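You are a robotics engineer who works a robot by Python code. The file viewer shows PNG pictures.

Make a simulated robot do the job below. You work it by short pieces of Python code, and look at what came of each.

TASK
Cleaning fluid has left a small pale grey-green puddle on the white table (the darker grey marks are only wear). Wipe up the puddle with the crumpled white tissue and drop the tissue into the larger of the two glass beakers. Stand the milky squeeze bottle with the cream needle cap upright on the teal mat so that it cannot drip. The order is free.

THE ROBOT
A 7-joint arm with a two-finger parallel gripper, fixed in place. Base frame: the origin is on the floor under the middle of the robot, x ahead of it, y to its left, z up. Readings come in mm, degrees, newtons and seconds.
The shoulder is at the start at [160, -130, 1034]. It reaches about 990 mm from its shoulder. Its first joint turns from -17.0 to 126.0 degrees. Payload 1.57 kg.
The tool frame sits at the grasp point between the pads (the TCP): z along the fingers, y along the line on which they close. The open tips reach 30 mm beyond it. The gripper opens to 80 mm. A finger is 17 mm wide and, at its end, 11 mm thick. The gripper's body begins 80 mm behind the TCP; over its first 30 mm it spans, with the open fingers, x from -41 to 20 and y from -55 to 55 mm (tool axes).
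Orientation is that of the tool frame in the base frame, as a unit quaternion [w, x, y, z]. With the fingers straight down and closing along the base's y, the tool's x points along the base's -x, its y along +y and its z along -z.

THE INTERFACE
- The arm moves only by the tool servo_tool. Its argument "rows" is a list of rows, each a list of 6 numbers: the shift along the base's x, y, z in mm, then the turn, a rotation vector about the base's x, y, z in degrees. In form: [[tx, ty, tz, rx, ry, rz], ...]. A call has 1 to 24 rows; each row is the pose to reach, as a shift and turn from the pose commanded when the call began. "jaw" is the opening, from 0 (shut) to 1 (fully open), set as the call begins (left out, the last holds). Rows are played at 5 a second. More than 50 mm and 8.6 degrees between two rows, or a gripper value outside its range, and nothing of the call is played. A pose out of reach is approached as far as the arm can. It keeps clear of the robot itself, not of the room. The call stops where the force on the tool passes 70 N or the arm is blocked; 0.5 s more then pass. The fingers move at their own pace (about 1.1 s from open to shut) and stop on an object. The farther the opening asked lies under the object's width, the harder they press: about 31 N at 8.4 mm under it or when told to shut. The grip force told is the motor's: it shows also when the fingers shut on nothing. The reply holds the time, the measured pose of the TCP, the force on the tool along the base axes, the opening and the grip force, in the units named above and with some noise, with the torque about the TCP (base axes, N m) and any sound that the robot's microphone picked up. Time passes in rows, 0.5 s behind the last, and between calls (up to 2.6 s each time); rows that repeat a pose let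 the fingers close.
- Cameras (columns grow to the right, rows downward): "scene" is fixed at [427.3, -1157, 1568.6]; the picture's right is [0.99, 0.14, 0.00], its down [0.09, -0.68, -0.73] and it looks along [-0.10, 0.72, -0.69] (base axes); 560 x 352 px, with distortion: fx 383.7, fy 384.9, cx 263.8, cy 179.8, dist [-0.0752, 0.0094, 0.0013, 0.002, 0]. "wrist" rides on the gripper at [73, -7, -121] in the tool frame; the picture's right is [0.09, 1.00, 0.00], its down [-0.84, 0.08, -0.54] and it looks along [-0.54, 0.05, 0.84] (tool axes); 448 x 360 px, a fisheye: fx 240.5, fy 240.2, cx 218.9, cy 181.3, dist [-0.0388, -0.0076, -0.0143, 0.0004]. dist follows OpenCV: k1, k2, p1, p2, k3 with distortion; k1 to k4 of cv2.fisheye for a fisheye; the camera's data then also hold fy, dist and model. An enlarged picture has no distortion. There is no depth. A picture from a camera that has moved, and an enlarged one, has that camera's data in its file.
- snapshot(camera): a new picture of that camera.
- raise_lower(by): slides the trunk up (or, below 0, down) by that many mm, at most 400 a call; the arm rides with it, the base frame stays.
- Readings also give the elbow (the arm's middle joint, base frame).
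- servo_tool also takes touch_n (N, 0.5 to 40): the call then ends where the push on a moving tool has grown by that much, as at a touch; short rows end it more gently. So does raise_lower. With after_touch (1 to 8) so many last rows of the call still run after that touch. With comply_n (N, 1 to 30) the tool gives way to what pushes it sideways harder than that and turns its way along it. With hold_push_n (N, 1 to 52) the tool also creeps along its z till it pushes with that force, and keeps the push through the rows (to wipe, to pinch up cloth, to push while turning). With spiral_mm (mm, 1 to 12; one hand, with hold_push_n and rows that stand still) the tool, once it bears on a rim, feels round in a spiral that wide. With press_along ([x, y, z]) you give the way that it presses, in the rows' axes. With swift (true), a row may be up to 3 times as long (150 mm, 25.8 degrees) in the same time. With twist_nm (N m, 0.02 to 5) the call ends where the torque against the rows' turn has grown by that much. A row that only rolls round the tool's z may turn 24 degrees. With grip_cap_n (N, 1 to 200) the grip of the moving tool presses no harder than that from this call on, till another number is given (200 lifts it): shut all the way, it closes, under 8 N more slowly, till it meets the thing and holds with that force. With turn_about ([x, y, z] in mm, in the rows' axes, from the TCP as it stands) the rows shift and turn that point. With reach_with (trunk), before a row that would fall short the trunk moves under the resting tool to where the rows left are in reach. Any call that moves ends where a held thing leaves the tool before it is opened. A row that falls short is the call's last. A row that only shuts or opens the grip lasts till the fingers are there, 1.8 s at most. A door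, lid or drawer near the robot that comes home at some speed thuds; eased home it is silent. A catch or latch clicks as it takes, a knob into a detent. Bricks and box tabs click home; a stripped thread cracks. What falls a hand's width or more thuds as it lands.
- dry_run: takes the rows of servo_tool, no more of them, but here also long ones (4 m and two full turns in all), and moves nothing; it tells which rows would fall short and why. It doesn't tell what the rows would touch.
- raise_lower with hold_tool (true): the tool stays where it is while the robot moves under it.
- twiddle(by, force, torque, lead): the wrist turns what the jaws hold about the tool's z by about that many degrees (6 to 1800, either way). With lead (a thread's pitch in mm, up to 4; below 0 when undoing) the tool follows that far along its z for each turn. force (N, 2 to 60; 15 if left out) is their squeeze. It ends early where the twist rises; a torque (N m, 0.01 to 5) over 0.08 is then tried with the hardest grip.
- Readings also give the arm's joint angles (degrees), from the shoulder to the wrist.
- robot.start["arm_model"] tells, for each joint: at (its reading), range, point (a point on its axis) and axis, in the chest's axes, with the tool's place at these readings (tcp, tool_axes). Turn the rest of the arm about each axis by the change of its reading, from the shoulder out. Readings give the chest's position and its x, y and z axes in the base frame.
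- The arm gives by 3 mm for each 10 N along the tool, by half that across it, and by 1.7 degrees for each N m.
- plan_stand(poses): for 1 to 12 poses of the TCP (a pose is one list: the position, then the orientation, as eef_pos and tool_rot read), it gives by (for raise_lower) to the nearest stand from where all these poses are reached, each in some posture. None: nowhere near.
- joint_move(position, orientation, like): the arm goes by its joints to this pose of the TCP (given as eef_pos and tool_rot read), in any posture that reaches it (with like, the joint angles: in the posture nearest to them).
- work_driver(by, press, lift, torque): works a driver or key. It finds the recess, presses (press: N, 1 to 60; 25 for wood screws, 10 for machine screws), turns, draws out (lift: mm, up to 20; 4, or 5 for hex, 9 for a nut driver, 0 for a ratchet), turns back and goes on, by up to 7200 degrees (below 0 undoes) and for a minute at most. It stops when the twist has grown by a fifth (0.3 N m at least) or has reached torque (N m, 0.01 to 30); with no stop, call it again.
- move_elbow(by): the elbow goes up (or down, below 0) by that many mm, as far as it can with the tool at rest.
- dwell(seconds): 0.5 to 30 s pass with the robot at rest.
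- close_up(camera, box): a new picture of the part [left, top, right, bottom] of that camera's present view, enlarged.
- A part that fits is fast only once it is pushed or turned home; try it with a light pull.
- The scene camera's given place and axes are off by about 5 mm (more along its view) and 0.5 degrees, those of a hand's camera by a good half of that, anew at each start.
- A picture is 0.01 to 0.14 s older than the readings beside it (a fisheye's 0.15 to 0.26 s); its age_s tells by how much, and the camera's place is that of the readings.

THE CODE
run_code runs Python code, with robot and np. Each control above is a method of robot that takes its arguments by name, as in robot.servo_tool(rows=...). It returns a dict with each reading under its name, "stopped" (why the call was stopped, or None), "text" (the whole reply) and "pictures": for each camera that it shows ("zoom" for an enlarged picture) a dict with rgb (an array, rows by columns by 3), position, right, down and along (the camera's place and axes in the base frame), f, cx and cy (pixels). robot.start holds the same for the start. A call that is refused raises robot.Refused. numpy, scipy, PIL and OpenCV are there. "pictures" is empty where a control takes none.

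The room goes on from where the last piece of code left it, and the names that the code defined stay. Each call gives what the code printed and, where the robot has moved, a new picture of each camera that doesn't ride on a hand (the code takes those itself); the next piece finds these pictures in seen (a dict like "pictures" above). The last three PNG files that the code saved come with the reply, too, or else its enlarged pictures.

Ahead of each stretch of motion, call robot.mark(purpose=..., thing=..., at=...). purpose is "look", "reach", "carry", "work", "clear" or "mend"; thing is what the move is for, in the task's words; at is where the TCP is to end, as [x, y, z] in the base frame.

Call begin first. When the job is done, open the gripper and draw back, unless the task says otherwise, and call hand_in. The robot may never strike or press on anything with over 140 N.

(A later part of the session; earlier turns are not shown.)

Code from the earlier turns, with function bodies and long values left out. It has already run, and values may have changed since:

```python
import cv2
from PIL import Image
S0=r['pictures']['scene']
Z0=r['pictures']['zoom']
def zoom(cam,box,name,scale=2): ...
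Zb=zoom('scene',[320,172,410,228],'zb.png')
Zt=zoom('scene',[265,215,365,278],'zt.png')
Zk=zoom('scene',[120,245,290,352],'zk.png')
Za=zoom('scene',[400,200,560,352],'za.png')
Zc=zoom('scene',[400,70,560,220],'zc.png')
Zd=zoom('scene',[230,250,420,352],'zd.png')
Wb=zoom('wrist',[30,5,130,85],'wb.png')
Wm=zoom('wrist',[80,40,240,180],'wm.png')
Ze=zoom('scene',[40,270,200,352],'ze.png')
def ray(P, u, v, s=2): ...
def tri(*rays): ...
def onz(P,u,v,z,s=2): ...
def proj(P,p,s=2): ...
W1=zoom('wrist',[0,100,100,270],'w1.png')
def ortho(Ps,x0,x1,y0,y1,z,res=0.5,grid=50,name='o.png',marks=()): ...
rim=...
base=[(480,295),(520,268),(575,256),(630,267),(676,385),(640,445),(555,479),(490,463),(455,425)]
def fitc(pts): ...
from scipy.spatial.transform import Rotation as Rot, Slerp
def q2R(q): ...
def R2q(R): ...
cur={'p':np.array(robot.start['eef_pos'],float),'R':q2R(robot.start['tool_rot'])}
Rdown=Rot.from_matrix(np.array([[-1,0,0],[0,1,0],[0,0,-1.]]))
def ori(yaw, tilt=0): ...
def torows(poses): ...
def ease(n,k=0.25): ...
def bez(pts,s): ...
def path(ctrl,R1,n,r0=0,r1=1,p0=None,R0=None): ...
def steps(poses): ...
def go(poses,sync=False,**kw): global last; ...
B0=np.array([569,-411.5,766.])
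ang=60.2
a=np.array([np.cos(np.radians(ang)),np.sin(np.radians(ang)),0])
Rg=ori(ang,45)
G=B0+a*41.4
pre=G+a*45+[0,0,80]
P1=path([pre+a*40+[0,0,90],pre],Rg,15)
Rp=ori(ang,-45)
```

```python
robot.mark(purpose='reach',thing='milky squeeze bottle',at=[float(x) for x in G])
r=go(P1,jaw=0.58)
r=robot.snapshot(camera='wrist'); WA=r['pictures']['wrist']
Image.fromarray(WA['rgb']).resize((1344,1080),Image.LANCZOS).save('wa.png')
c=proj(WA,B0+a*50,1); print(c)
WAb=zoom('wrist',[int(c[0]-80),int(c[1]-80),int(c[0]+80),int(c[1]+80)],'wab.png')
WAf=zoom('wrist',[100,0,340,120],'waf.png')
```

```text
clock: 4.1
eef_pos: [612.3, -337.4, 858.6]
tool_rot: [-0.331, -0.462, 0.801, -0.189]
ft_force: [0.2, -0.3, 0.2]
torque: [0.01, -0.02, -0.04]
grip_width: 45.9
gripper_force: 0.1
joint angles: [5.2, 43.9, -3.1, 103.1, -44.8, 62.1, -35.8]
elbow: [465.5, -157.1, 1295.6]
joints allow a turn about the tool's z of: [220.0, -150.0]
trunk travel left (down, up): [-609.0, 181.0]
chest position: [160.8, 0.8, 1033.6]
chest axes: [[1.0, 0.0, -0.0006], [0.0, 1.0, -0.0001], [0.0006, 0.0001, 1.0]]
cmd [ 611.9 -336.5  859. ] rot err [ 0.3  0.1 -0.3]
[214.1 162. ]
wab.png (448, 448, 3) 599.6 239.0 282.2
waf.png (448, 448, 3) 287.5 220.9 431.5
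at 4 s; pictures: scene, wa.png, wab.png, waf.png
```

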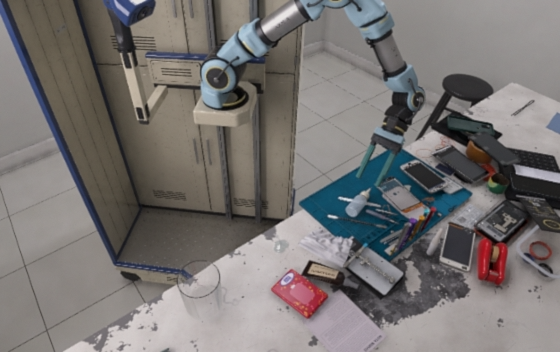

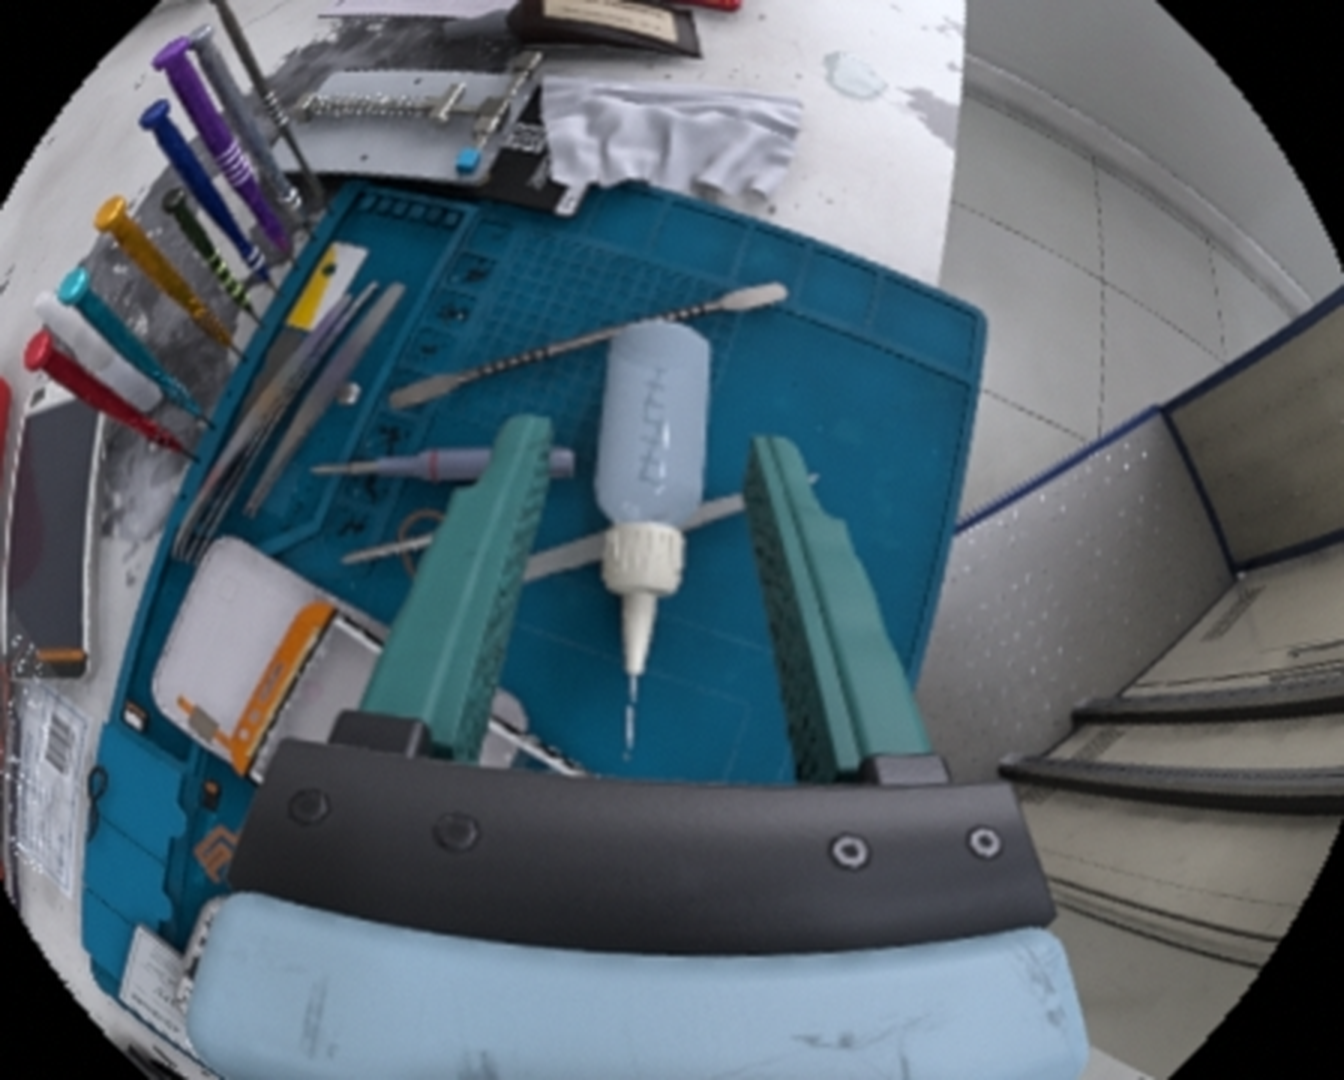

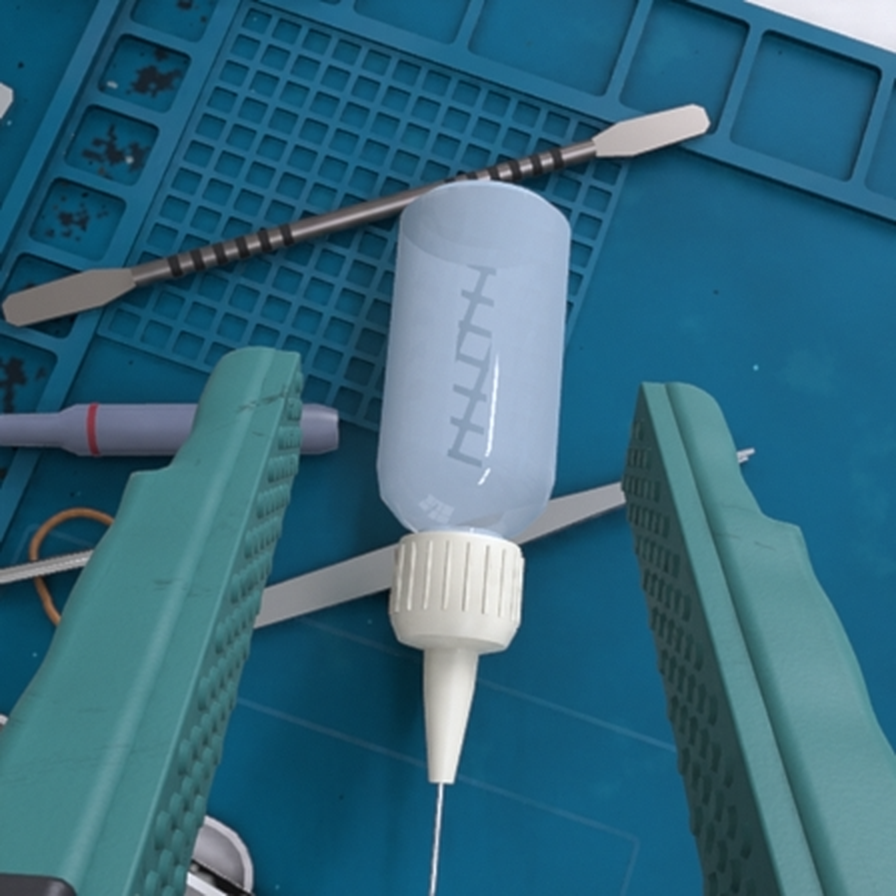

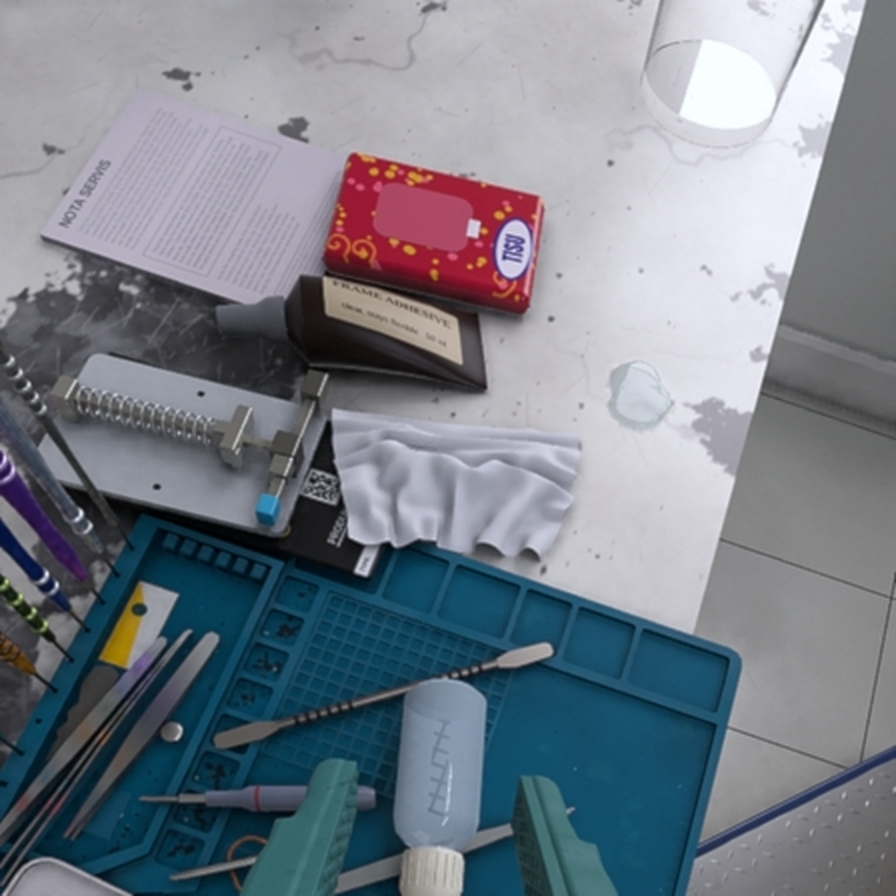

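```python
from scipy.optimize import least_squares
obs={
'cone':[('s',Zb,620,211),('w',Wb,727,719),('w',Wm,68,111),('w',WAb,441,782)],
'needle':[('s',Zb,671,150),('w',Wb,768,747),('w',Wm,142,162)],
'lineI':[('s',Zb,469,175),('w',Wb,771,670),('w',Wm,150,16),('w',WAb,637,837)],
'dot':[('s',Zb,174,378),('w',Wb,574,495),('w',WAb,756,367)],
'twtip':[('s',Zb,228,321),('w',Wb,641,531),('w',WAb,753,454)],
'sp1':[('s',Zb,97,543),('w',Wb,485,440),('w',WAb,707,116),('w',WAf,553,650)],
'sp2':[('s',Zb,826,683),('w',Wb,577,768),('w',WAb,4,312),('w',WAf,214,741)],
'tcorner':[('s',Zt,370,331),('w',Wb,179,181),('w',WAf,581,434)],
'tcorner2':[('s',Zt,973,284),('w',Wb,388,573),('w',WAf,349,541)],
'tcorner3':[('s',Zt,864,578),('w',WAf,332,408)],
'spot':[('s',Zt,313,381),('w',Wb,127,133),('w',WAf,591,406)],
'spot3':[('s',Zt,494,119),('w',WAf,602,566)],
'spot2':[('s',Zt,612,145),('w',Wb,394,380),('w',WAf,543,569)],
'spot4':[('s',Zk,810,331),('w',WAf,610,162)],
'spot5':[('s',Zt,234,586),('w',WAf,552,321)],
'phonecam':[('s',Zb,926,275),('w',Wm,162,341)],
'matc':[('s',Zc,303,360),('w',Wm,724,470)],
'sdend':[('s',Zb,570,481),('w',WAb,338,429)],
}
del obs['spot3']
def corr(P,d):
    M=np.array([P['right'],P['down'],P['along']]).T
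    M2=M@Rot.from_rotvec(np.radians(d[3:])).as_matrix()
    Q=dict(P); Q['position']=np.array(P['position'])+M@d[:3]; Q['right'],Q['down'],Q['along']=M2.T; return Q
def bundle(obs,zfix={}):
    ks=list(obs); x0=np.r_[np.zeros(12),np.concatenate([tri(*[ray(P,u,v) for _,P,u,v in obs[k]])[0] for k in ks])]
    def res(x):
        out=[x[:6]/[5,5,8,.5,.5,.5],x[6:12]/[2.5,2.5,3,.3,.3,.3]]
        for i,k in enumerate(ks):
            p=x[12+3*i:15+3*i]
            for c,P,u,v in obs[k]:
                o,d=ray(corr(P,x[:6] if c=='s' else x[6:12]),u,v); out.append(np.cross(p-o,d)/0.7)
            if k in zfix: out.append([(p[2]-zfix[k])/0.7])
        return np.concatenate(out)
    s=least_squares(res,x0,loss='soft_l1'); x=s.x
    print('scene',np.round(x[:6],2).tolist(),'wrist',np.round(x[6:12],2).tolist())
    for i,k in enumerate(ks):
        print(k,*tri(*[ray(corr(P,x[:6] if c=='s' else x[6:12]),u,v) for c,P,u,v in obs[k]]))
    return x[:6],x[6:12]
dS,dW=bundle(obs)
Wc=corr(WAb,dW)
for nm,P in (('raw',WAb),('corr',Wc)):
    print(nm)
    for l,r_ in [((399,235),(571,245)),((378,465),(556,478)),((390,595),(523,603))]:
        pl,pr=onz(P,*l,767),onz(P,*r_,767); print((pl+pr)/2,np.linalg.norm(pl-pr))
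    print('base top',onz(P,487,182,783),'cone',onz(P,441,782,768))
    # finger tip corners in tool frame
    Rm=q2R(last['tool_rot']); pm=np.array(last['eef_pos'])
    for u,v in [(299,352),(642,382)]:
        o,d=ray(P,u,v); o=Rm.inv().apply(o-pm); d=Rm.inv().apply(d); print('tip',o+d*(30-o[2])/d[2])
```

```text
scene [-0.18, 0.29, 0.68, -0.11, -0.24, 0.34] wrist [-0.83, -0.62, -1.26, -0.07, -0.17, 0.01]
cone [ 624.3 -314.6  764.2] [0.4, 0.3, 0.7, 0.6]
needle [ 637.9 -290.8  764. ] [0.3, 0.1, 0.3]
lineI [ 592.4 -287.   745.5] [0.4, 0.3, 0.6, 0.7]
dot [ 521.5 -371.6  754.1] [2.9, 6.2, 6.8]
twtip [ 532.2 -348.6  749. ] [0.3, 0.2, 0.3]
sp1 [ 502.4 -424.1  749.3] [0.1, 0.2, 0.4, 0.6]
sp2 [ 664.3 -445.2  749.8] [0.2, 0.5, 0.1, 0.6]
tcorner [ 426.  -532.8  745.4] [0.8, 0.6, 1.3]
tcorner2 [ 568.2 -509.9  757.1] [0.3, 0.7, 1.0]
tcorner3 [ 542.5 -591.4  750.2] [0.2, 0.2]
spot [ 413.  -547.7  744.5] [1.7, 1.3, 2.9]
spot2 [ 482.4 -467.6  744.3] [0.2, 0.2, 0.3]
spot4 [ 308.5 -702.9  745.1] [0.5, 0.5]
spot5 [ 401.1 -608.   743.7] [0.1, 0.1]
phonecam [ 701.1 -308.5  746.5] [0.1, 0.1]
matc [730.8 -67.6 746.5] [0.3, 0.3]
sdend [ 611.  -391.4  750. ] [0.1, 0.1]
raw
[ 566.9 -409.   767. ] 35.46404805602844
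[ 592.  -366.2  767. ] 35.16126764329194
[ 605.1 -344.2  767. ] 25.651013844099708
base top [ 565.9 -413.   783. ] cone [ 623.  -314.4  768. ]
tip [  8.3 -23.2  30. ]
tip [ 8.3 22.7 30. ]
corr
[ 568.  -410.3  767. ] 35.63074145182755
[ 593.2 -367.3  767. ] 35.33980997335266
[ 606.4 -345.2  767. ] 25.785696656077985
base top [ 566.9 -414.3  783. ] cone [ 624.3 -315.1  768. ]
tip [  8.8 -24.7  30. ]
tip [ 8.8 21.5 30. ]
at 4 s; pictures: none, as the robot has not moved
```

```python
obs['dot']=[('s',Zb,174,378),('w',WAb,756,367)]
obs['spot']=[('s',Zt,313,381),('w',Wb,127,133)]
Rm=q2R(last['tool_rot']); pm=np.array(last['eef_pos'])
known=[(WAb,299,352,pm+Rm.apply([8.5,-22.95,30])),(WAb,642,382,pm+Rm.apply([8.5,22.95,30]))]
def bundle(obs,zfix={}):
    ks=list(obs); x0=np.r_[np.zeros(12),np.concatenate([tri(*[ray(P,u,v) for _,P,u,v in obs[k]])[0] for k in ks])]
    def res(x):
        out=[x[:6]/[5,5,8,.5,.5,.5],x[6:12]/[2.5,2.5,3,.3,.3,.3]]
        for P,u,v,p in known:
            o,d=ray(corr(P,x[6:12]),u,v); out.append(np.cross(p-o,d)/0.5)
        for i,k in enumerate(ks):
            p=x[12+3*i:15+3*i]
            for c,P,u,v in obs[k]:
                o,d=ray(corr(P,x[:6] if c=='s' else x[6:12]),u,v); out.append(np.cross(p-o,d)/0.7)
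            if k in zfix: out.append([(p[2]-zfix[k])/0.7])
        return np.concatenate(out)
    s=least_squares(res,x0,loss='soft_l1'); x=s.x
    print('scene',np.round(x[:6],2).tolist(),'wrist',np.round(x[6:12],2).tolist())
    for i,k in enumerate(ks):
        print(k,*tri(*[ray(corr(P,x[:6] if c=='s' else x[6:12]),u,v) for c,P,u,v in obs[k]]))
    return x[:6],x[6:12]
dS,dW=bundle(obs)
P=corr(WAb,dW)
cs=[]
for l,r_ in [((399,235),(571,245)),((378,465),(556,478)),((390,595),(523,603))]:
    pl,pr=onz(P,*l,765),onz(P,*r_,765); print((pl+pr)/2,np.linalg.norm(pl-pr)); cs.append((pl+pr)/2)
cs+= [onz(P,441,782,765),onz(P,433,892,765)]
cs=np.array(cs); print(cs, np.degrees(np.arctan2(*(cs[-1]-cs[0])[[1,0]])))
print('base top',onz(P,487,182,781),'scene base',onz(corr(Zb,dS),380,498,765))
print('sd end',onz(P,335,406,753),onz(P,335,452,753))
```

```text
scene [-1.81, 0.28, -3.49, -0.08, -0.28, 0.38] wrist [0.67, 0.46, -1.65, 0.12, -0.17, 0.02]
cone [ 623.2 -313.9  763.8] [0.2, 0.3, 0.6, 0.4]
needle [ 636.9 -290.1  763.6] [0.2, 0.1, 0.2]
lineI [ 591.2 -286.2  745.2] [0.2, 0.4, 0.5, 0.6]
dot [ 518.5 -365.9  745.4] [0.1, 0.1]
twtip [ 530.7 -348.   748.6] [0.3, 0.0, 0.3]
sp1 [ 500.7 -423.9  748.9] [0.2, 0.5, 0.2, 0.8]
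sp2 [ 663.3 -445.1  749.1] [0.2, 0.3, 0.1, 0.5]
tcorner [ 423.9 -533.2  745.3] [0.9, 0.7, 1.5]
tcorner2 [ 566.8 -510.1  756.8] [0.3, 0.6, 0.9]
tcorner3 [ 540.8 -592.1  750.1] [0.1, 0.1]
spot [ 412.  -549.3  743.9] [0.1, 0.1]
spot2 [ 480.6 -467.7  744.1] [0.1, 0.1, 0.2]
spot4 [ 305.8 -704.2  745.6] [0.3, 0.3]
spot5 [ 398.8 -608.8  743.8] [0.1, 0.1]
phonecam [ 700.2 -307.9  746. ] [0.1, 0.1]
matc [730.  -66.3 746.2] [0.3, 0.3]
sdend [ 609.7 -390.9  749.3] [0.0, 0.0]
[ 566.1 -410.5  765. ] 36.04483781847428
[ 591.7 -366.9  765. ] 35.72431981931785
[ 604.9 -344.5  765. ] 26.056426624425985
[[ 566.1 -410.5  765. ]
 [ 591.7 -366.9  765. ]
 [ 604.9 -344.5  765. ]
 [ 623.  -314.2  765. ]
 [ 633.1 -296.8  765. ]] 59.48024205615894
base top [ 565.  -414.5  781. ] scene base [ 563.  -416.5  765. ]
sd end [ 608.5 -394.6  753. ] [ 612.8 -385.4  753. ]
at 4 s; pictures: none, as the robot has not moved
```

```python
B0=np.array([563.5,-415.2,764.5]); ang=59.5; a=np.array([np.cos(np.radians(ang)),np.sin(np.radians(ang)),0]); nrm=np.array([a[1],-a[0],0])
Rg=ori(ang,45); G=B0+a*45; G[2]=778
P2=path([G+a*8+[0,0,30],G],Rg,8); print(steps(P2))
robot.mark(purpose='reach',thing='milky squeeze bottle',at=[float(x) for x in G])
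r=go(P2)
WB=zoom('wrist',[120,70,320,270],'wb2.png')
Zb2=zoom('scene',[320,165,410,228],'zb2.png')
```

```text
(np.float64(17.03736950540332), np.float64(0.10850694444444611))
clock: 6.1
eef_pos: [586.4, -376.4, 781.1]
tool_rot: [-0.332, -0.458, 0.801, -0.193]
ft_force: [0.3, 0.9, 7.0]
torque: [-0.13, -0.1, 0.06]
grip_width: 45.7
gripper_force: 0.0
joint angles: [7.2, 52.1, -6.6, 105.0, -49.8, 52.3, -29.8]
elbow: [498.2, -179.1, 1248.3]
joints allow a turn about the tool's z of: [220.0, -150.0]
trunk travel left (down, up): [-609.0, 181.0]
chest position: [160.7, 0.9, 1033.8]
chest axes: [[1.0, 0.0, -0.0005], [0.0, 1.0, -0.0002], [0.0005, 0.0002, 1.0]]
cmd [ 586.3 -376.4  778. ] rot err [-0.3 -0.2  0.1]
wb2.png (448, 448, 3) 456.1 220.9 252.8
zb2.png (350, 560, 3) 2116.1 -282.0 82.5
at 6 s; pictures: scene, wb2.png, zb2.png
```

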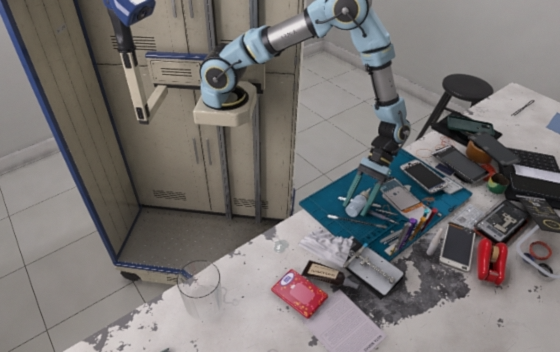

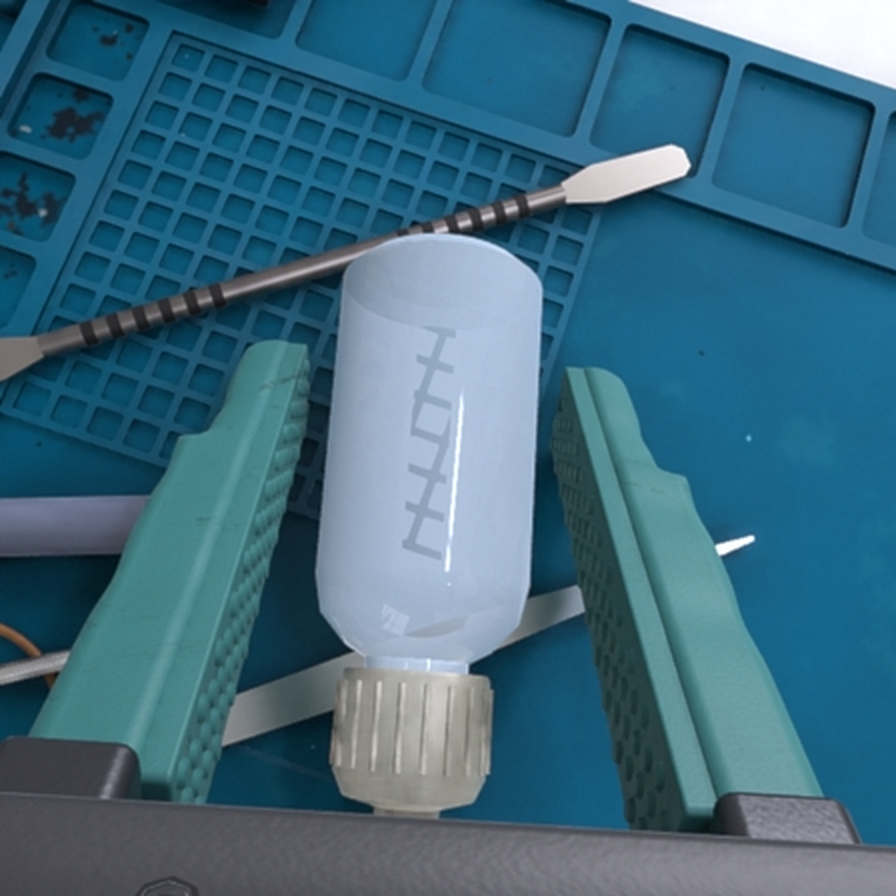

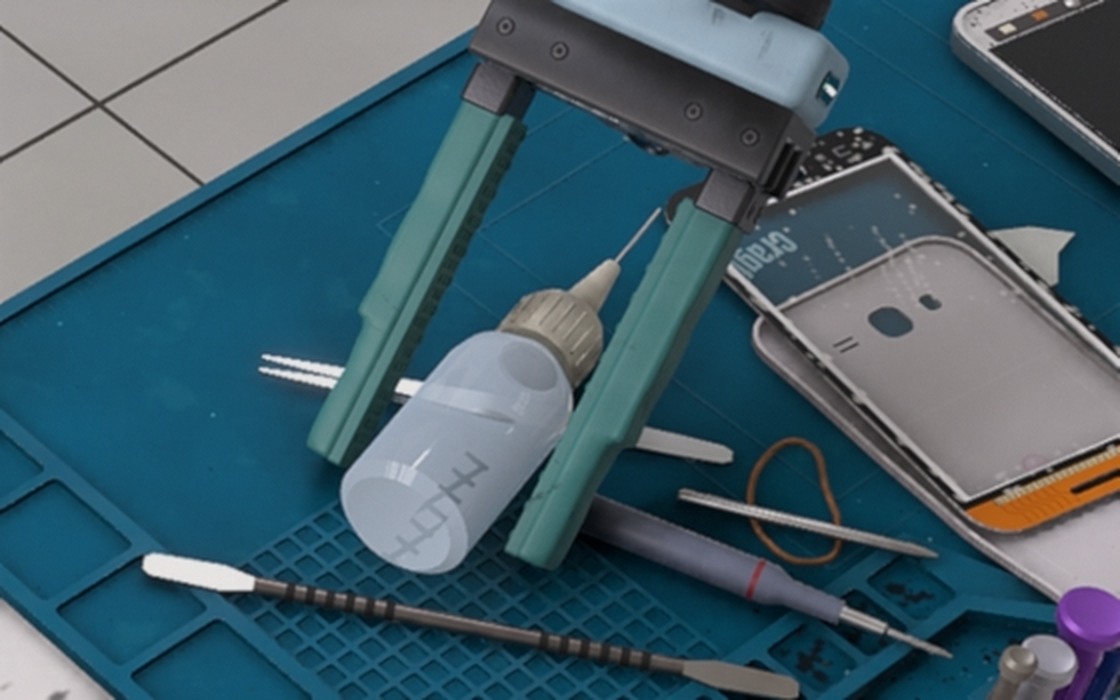

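```python
obs['sp1'].append(('w',WB,689,158)); obs['twtip'].append(('w',WB,753,540)); obs['dot'].append(('w',WB,749,438))
obs['dark']=[('s',Zb,172,438),('w',WAb,718,304),('w',WB,702,353)]
print(tri(ray(WAb,756,367),ray(WB,749,438)),tri(ray(WAb,718,304),ray(WB,702,353)),tri(ray(WAb,707,116),ray(WB,689,158)))
Rm=q2R(last['tool_rot']); pm=np.array(last['eef_pos'])
for sx in (8.5,-8.5):
  for sy in (-23,23):
    p=pm+Rm.apply([sx,sy,30]); print(sx,sy,p,proj(Zb2,p),proj(corr(Zb2,dS),p))
dS,dW=bundle(obs)
```

```text
(array([ 516.7, -366.8,  739.8]), [0.4, 0.4]) (array([ 506.7, -390.5,  719. ]), [0.8, 0.8]) (array([ 496.5, -427.3,  740.1]), [0.1, 0.1])
8.5 -23 [ 592.5 -411.6  766.1] [488.6 531.1] [516.2 516. ]
8.5 23 [ 552.8 -388.3  765.9] [328.6 449. ] [355.7 435.2]
-8.5 -23 [ 598.6 -401.3  754. ] [503.1 535.2] [530.7 520. ]
-8.5 23 [ 558.9 -378.   753.8] [345.  454.1] [372.1 440.2]
scene [-2.33, 0.53, -3.99, -0.1, -0.26, 0.4] wrist [0.76, 0.36, -1.29, 0.12, -0.2, 0.04]
cone [ 623.1 -314.1  763.1] [0.2, 0.4, 0.6, 0.3]
needle [ 636.9 -290.4  762.9] [0.2, 0.1, 0.3]
lineI [ 591.1 -286.4  744.5] [0.2, 0.4, 0.5, 0.6]
dot [ 518.5 -366.1  744.5] [0.2, 0.3, 0.4]
twtip [ 530.5 -348.1  748. ] [0.4, 0.1, 0.3, 0.2]
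sp1 [ 500.5 -424.1  748.2] [0.2, 0.5, 0.3, 0.8, 0.3]
sp2 [ 663.2 -445.5  748.5] [0.2, 0.3, 0.1, 0.5]
tcorner [ 423.6 -533.5  744.6] [0.9, 0.7, 1.5]
tcorner2 [ 566.6 -510.5  756.1] [0.2, 0.6, 0.9]
tcorner3 [ 540.6 -592.6  749.5] [0.1, 0.1]
spot [ 411.7 -549.7  743.2] [0.1, 0.1]
spot2 [ 480.4 -468.   743.4] [0.1, 0.0, 0.1]
spot4 [ 305.4 -704.6  745. ] [0.3, 0.3]
spot5 [ 398.5 -609.2  743.2] [0.1, 0.1]
phonecam [ 700.3 -308.2  745.2] [0.0, 0.0]
matc [730.2 -66.4 745.4] [0.3, 0.3]
sdend [ 609.6 -391.2  748.6] [0.0, 0.0]
dark [ 518.1 -384.8  743.4] [0.1, 1.2, 1.3]
at 6 s; pictures: none, as the robot has not moved
```

```python
Zf=zoom('scene',[335,192,380,222],'zf.png')
Rm0=q2R(robot.start['tool_rot']); pm0=np.array(robot.start['eef_pos'])
for sy in (-45.5,45.5):
    p=pm0+Rm0.apply([0,sy-5.5,30]); print(p,proj(S0,p,3),proj(corr(S0,dS),p,3))
Image.fromarray(S0['rgb'][0:80,380:460]).resize((960,960),Image.BICUBIC).save('s0c.png')
```

```text
zf.png (350, 560, 3) 4465.8 -815.0 -142.2
[ 709.   -85.7 1067. ] [1236.5  189.5] [1240.9  184.5]
[ 709.     5.3 1067.2] [1223.1  148.9] [1227.2  144. ]
at 6 s; pictures: zf.png, s0c.png
```

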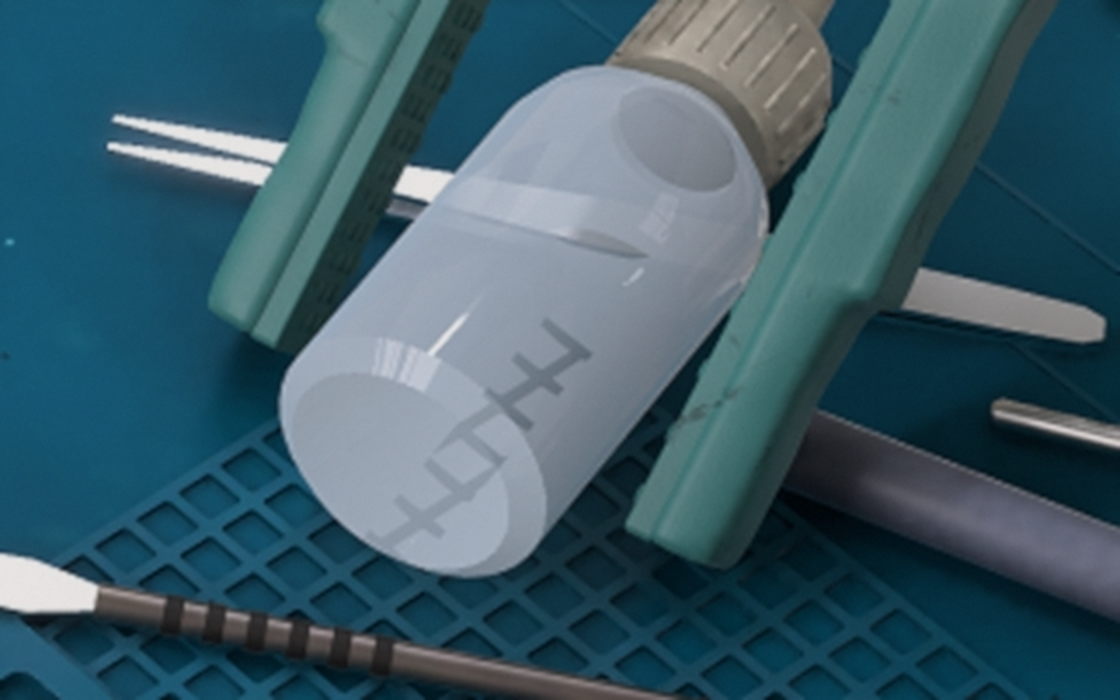

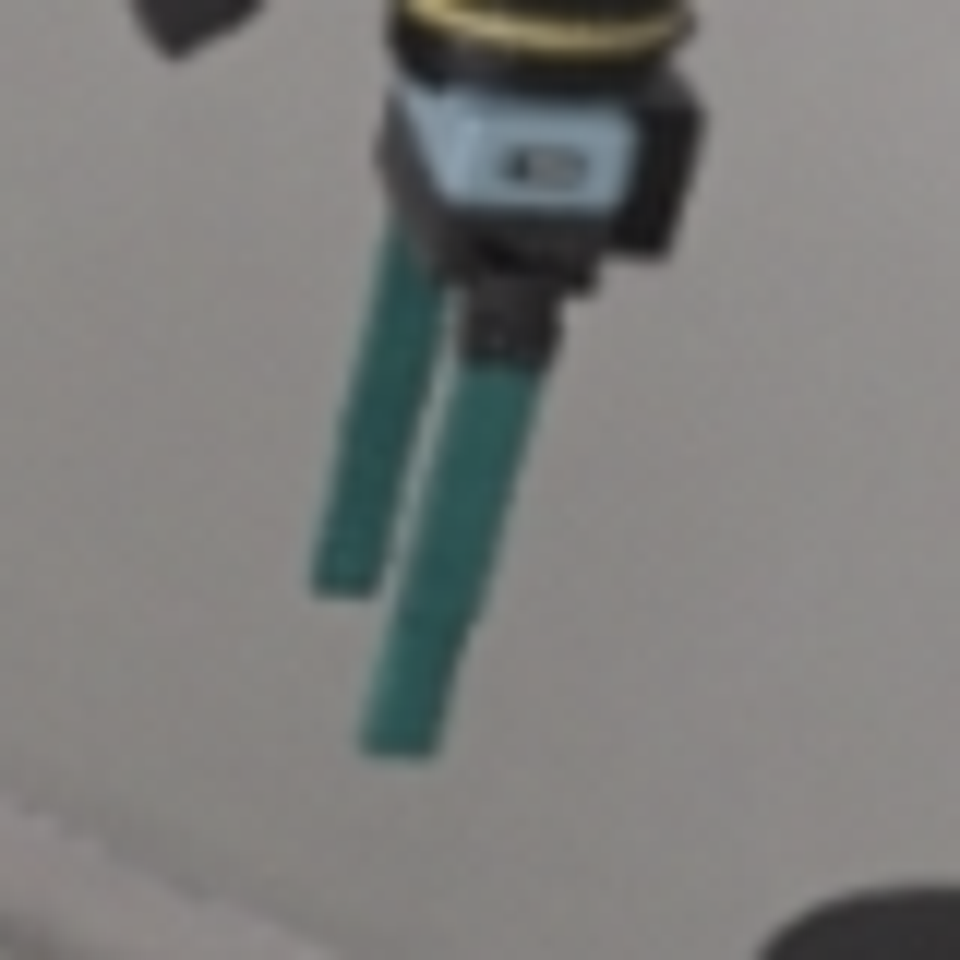

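```python
p=onz(corr(Zf,dS),625,527,759); print(p,(p-B0)@a,(p-B0)@nrm)
G=G.copy(); G[2]=783; G=G+a*2
robot.mark(purpose='reach',thing='milky squeeze bottle',at=[float(x) for x in G])
r=go([(G,Rg)]*5,jaw=0.0,grip_cap_n=7)
WB2=zoom('wrist',[120,70,320,270],'wb2.png')
Zb3=zoom('scene',[320,165,410,228],'zb2.png')
```

```text
[ 590.3 -417.9  759. ] 11.321173987733246 24.46147473548633
clock: 7.4
eef_pos: [585.4, -375.9, 782.9]
tool_rot: [-0.332, -0.459, 0.802, -0.19]
ft_force: [0.6, -0.1, 0.5]
mean force: [-0.22, -0.17, 0.05]
torque: [0.01, -0.01, -0.05]
grip_width: 34.5
gripper_force: 8.5
joint angles: [7.2, 51.6, -6.4, 105.1, -49.4, 52.6, -30.3]
elbow: [496.6, -177.5, 1256.5]
joints allow a turn about the tool's z of: [220.0, -150.0]
trunk travel left (down, up): [-609.0, 181.0]
chest position: [160.8, 0.7, 1033.6]
chest axes: [[1.0, 0.0, -0.0006], [0.0, 1.0, 0.0], [0.0006, 0.0, 1.0]]
cmd [ 587.4 -374.7  783. ] rot err [ 0.  -0.   0.1]
wb2.png (448, 448, 3) 456.1 220.9 252.8
zb2.png (350, 560, 3) 2116.1 -282.0 82.5
at 8 s; pictures: scene, wb2.png, zb2.png
```

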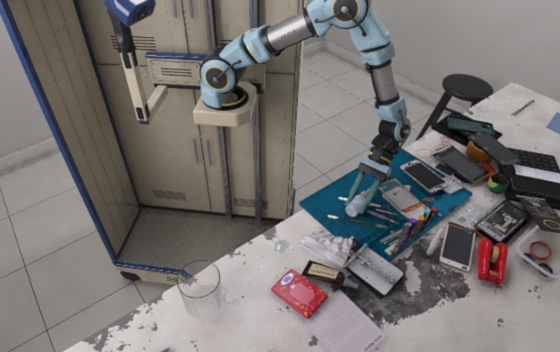

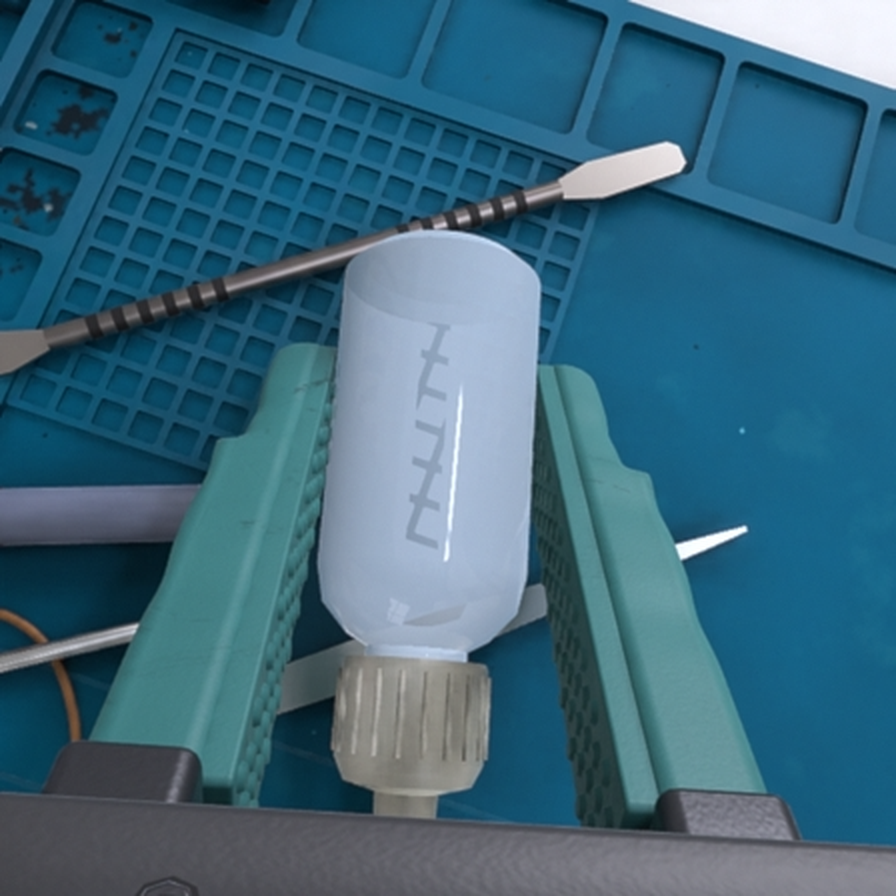

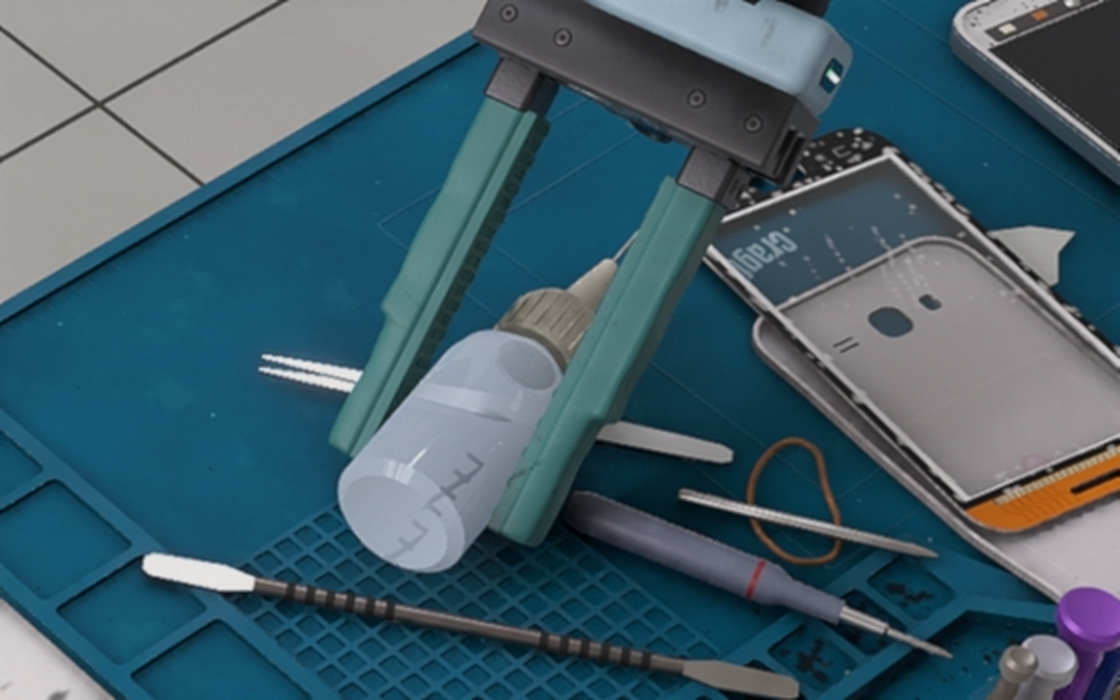

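```python
Rp=ori(ang,-45)
C=np.array([600,-307,0.]); T=C-a*15; T[2]=815
P3=path([G+[0,0,75],np.array([T[0],T[1],865.]),T],Rp,18,r0=0.10,r1=0.97); print(steps(P3))
for p,R in P3:
    rel=(R*Rg.inv()).apply(-a*46+[0,0,-34]); print(p,(p+rel)[2].round(1))
print(robot.dry_run(rows=torows(P3))['text'])
robot.mark(purpose='carry',thing='milky squeeze bottle',at=[float(T[0]),float(T[1]),794.])
r=go(P3)
WB3=zoom('wrist',[120,70,320,270],'wb2.png')
Zb4=zoom('scene',[315,130,410,210],'zb2.png')
```

```text
(np.float64(11.03444897578533), np.float64(7.126892902754983))
[ 587.4 -374.7  786.5] 752.5
[ 587.4 -374.3  793.2] 759.2
[ 587.5 -373.3  802.3] 768.3
[ 587.7 -371.1  813.1] 774.7
[ 588.  -367.6  823.4] 780.0
[ 588.4 -363.3  831.8] 784.1
[ 588.9 -358.3  838.3] 787.0
[ 589.4 -352.9  843. ] 789.0
[ 589.9 -347.3  845.9] 790.0
[ 590.4 -341.7  847. ] 790.0
[ 590.9 -336.3  846.4] 789.2
[ 591.3 -331.3  844. ] 787.5
[ 591.7 -326.9  839.9] 785.0
[ 592.1 -323.5  834.1] 781.7
[ 592.3 -321.3  827.5] 777.9
[ 592.4 -320.3  821.7] 774.7
[ 592.4 -320.   817.3] 771.3
[ 592.4 -319.9  815. ] 769.0
every row is in reach
clock: 11.7
eef_pos: [591.3, -321.0, 814.6]
tool_rot: [0.332, -0.458, 0.803, 0.189]
ft_force: [0.2, -0.3, -0.9]
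torque: [-0.01, 0.0, 0.02]
grip_width: 34.5
gripper_force: 7.7
joint angles: [81.8, 60.4, 51.8, 113.5, 0.5, 32.4, -104.3]
elbow: [241.2, -483.4, 1214.0]
joints allow a turn about the tool's z of: [330.0, -120.0]
trunk travel left (down, up): [-609.0, 181.0]
chest position: [160.2, -0.4, 1034.4]
chest axes: [[1.0, -0.0001, -0.0004], [0.0001, 1.0, 0.0004], [0.0004, -0.0004, 1.0]]
cmd [ 592.4 -319.9  815. ] rot err [-0.1  0.  -0.1]
wb2.png (448, 448, 3) 456.1 220.9 252.8
zb2.png (350, 560, 3) 1666.0 -152.0 218.2
at 12 s; pictures: scene, wb2.png, zb2.png
```

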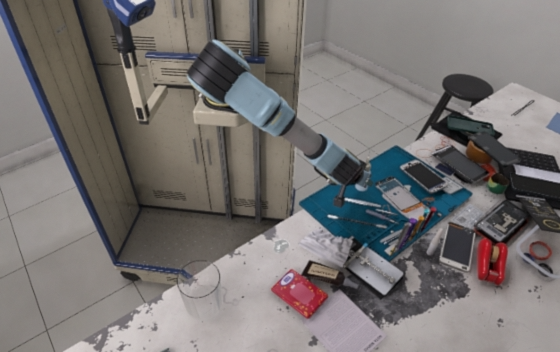

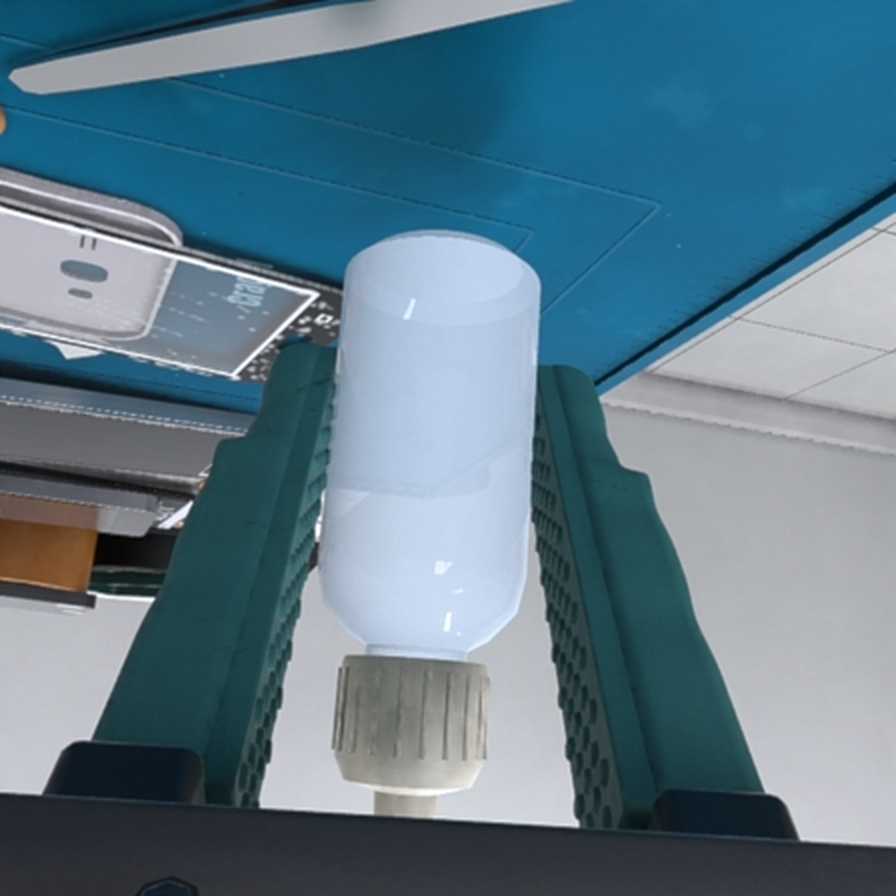

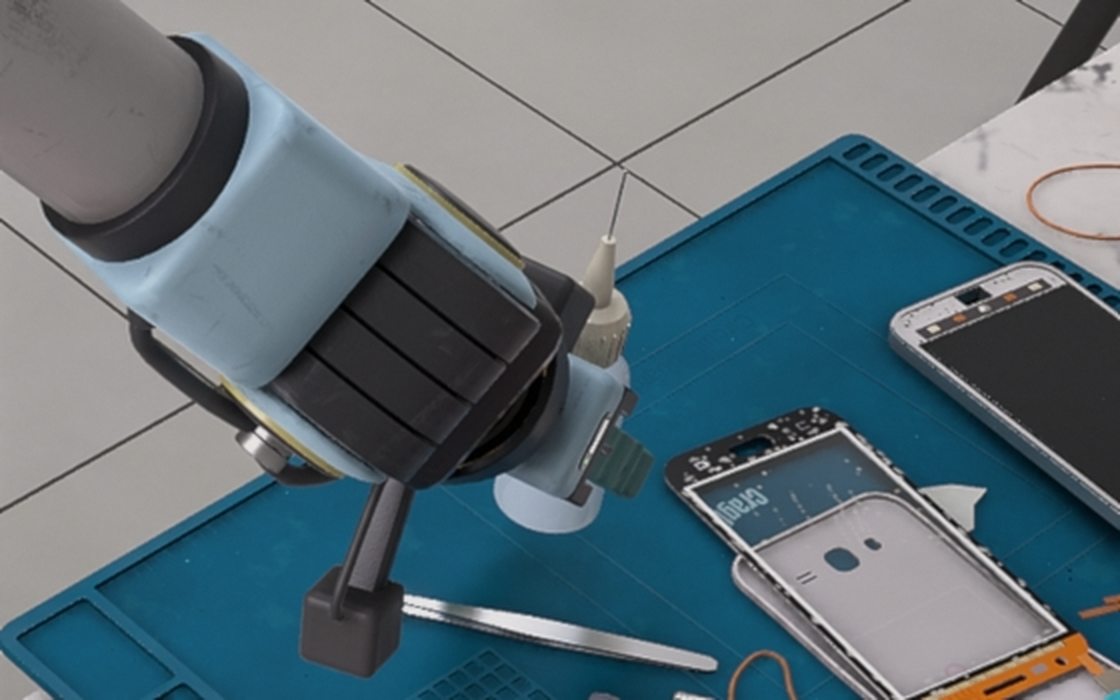

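```python
robot.mark(purpose='carry',thing='milky squeeze bottle',at=[float(T[0]),float(T[1]),794.])
zs=[810,805,801,798.5,796.5,794.5,792.5,790.5,788.5,786.5,784.5]
r=go([(np.array([T[0],T[1],z]),Rp) for z in zs],touch_n=1.8)
WB4=zoom('wrist',[120,70,320,270],'wb2.png')
Zb5=zoom('scene',[315,130,410,210],'zb2.png')
```

```text
clock: 13.9
eef_pos: [591.2, -321.8, 793.5]
tool_rot: [0.332, -0.458, 0.802, 0.19]
ft_force: [0.0, 0.3, -0.7]
torque: [0.0, -0.01, 0.0]
grip_width: 34.5
gripper_force: 8.3
joint angles: [81.1, 62.7, 50.4, 112.9, -0.6, 31.1, -105.0]
elbow: [246.0, -491.6, 1198.2]
joints allow a turn about the tool's z of: [330.0, -120.0]
trunk travel left (down, up): [-609.0, 181.0]
chest position: [160.2, -0.4, 1034.4]
chest axes: [[1.0, 0.0, -0.0004], [0.0, 1.0, 0.0004], [0.0004, -0.0004, 1.0]]
stopped in row 8: the force on the tool changed by as much as was asked; the commanded pose now lies on the row's line, as far along as the tool got
cmd [ 591.2 -321.8  793.5] rot err [ 0.  0. -0.]
wb2.png (448, 448, 3) 456.1 220.9 252.8
zb2.png (350, 560, 3) 1666.0 -152.0 218.2
at 14 s; pictures: scene, wb2.png, zb2.png
```

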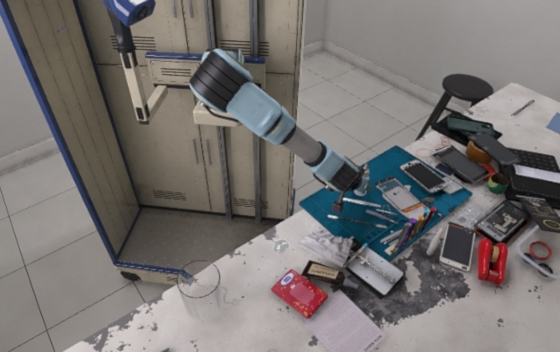

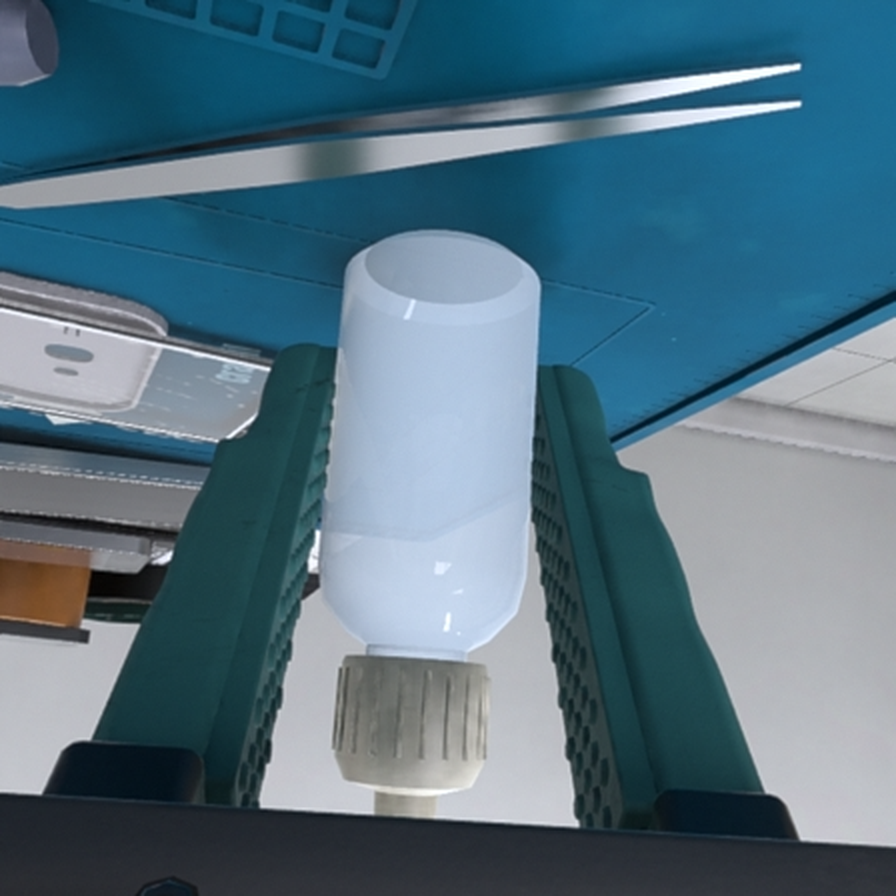

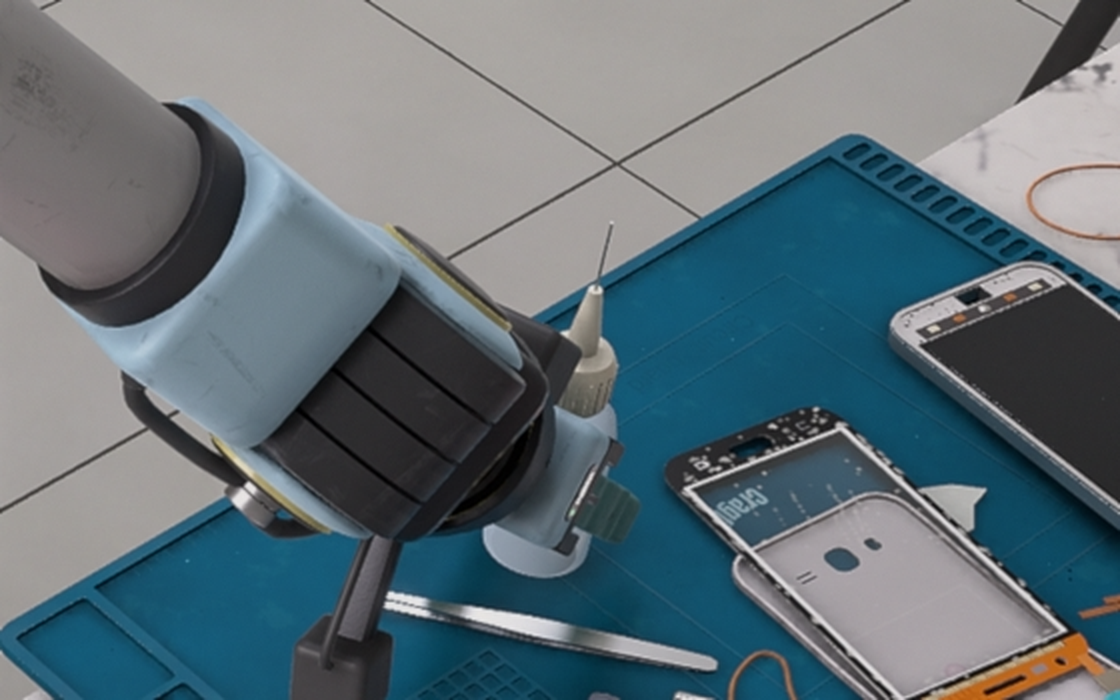

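```python
cur['p']=np.array([T[0],T[1],793.5]); cur['R']=Rp
robot.mark(purpose='clear',thing='milky squeeze bottle',at=[float(x) for x in cur['p']])
r=go([(cur['p'].copy(),Rp)],jaw=0.9)
r=robot.snapshot(camera='wrist'); WC=r['pictures']['wrist']
Image.fromarray(WC['rgb'][::-1,::-1]).resize((1344,1080),Image.LANCZOS).save('wa.png')
WC1=zoom('wrist',[0,110,150,270],'wc1.png')
Image.open('wc1.png').rotate(180).save('wc1.png')
Zb5=zoom('scene',[315,130,410,210],'zb2.png')
print(onz(W1,0,340,748),onz(W1,660,675,748),onz(Ze,165,636,748),onz(Zc,863,66,748))
```

```text
clock: 14.6
eef_pos: [591.1, -321.7, 794.6]
tool_rot: [0.332, -0.458, 0.802, 0.19]
ft_force: [-0.2, -0.3, -0.1]
mean force: [-0.14, 0.2, -0.1]
torque: [0.0, -0.01, -0.01]
grip_width: 72.7
gripper_force: 0.0
joint angles: [81.0, 62.7, 50.4, 112.9, -0.6, 31.1, -104.9]
elbow: [246.0, -491.6, 1198.2]
joints allow a turn about the tool's z of: [330.0, -120.0]
trunk travel left (down, up): [-609.0, 181.0]
chest position: [160.2, -0.4, 1034.4]
chest axes: [[1.0, 0.0, -0.0004], [0.0, 1.0, 0.0004], [0.0004, -0.0004, 1.0]]
cmd [ 592.4 -319.9  793.5] rot err [ 0.  0. -0.]
wc1.png (448, 448, 3) 330.7 545.6 197.3
zb2.png (350, 560, 3) 1666.0 -152.0 218.2
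[ 945.9 -911.2  748. ] [1292.2 -558.   748. ] [ -50.7 -892.4  748. ] [1324.8  485.5  748. ]
at 15 s; pictures: scene, wa.png, wc1.png, zb2.png
```

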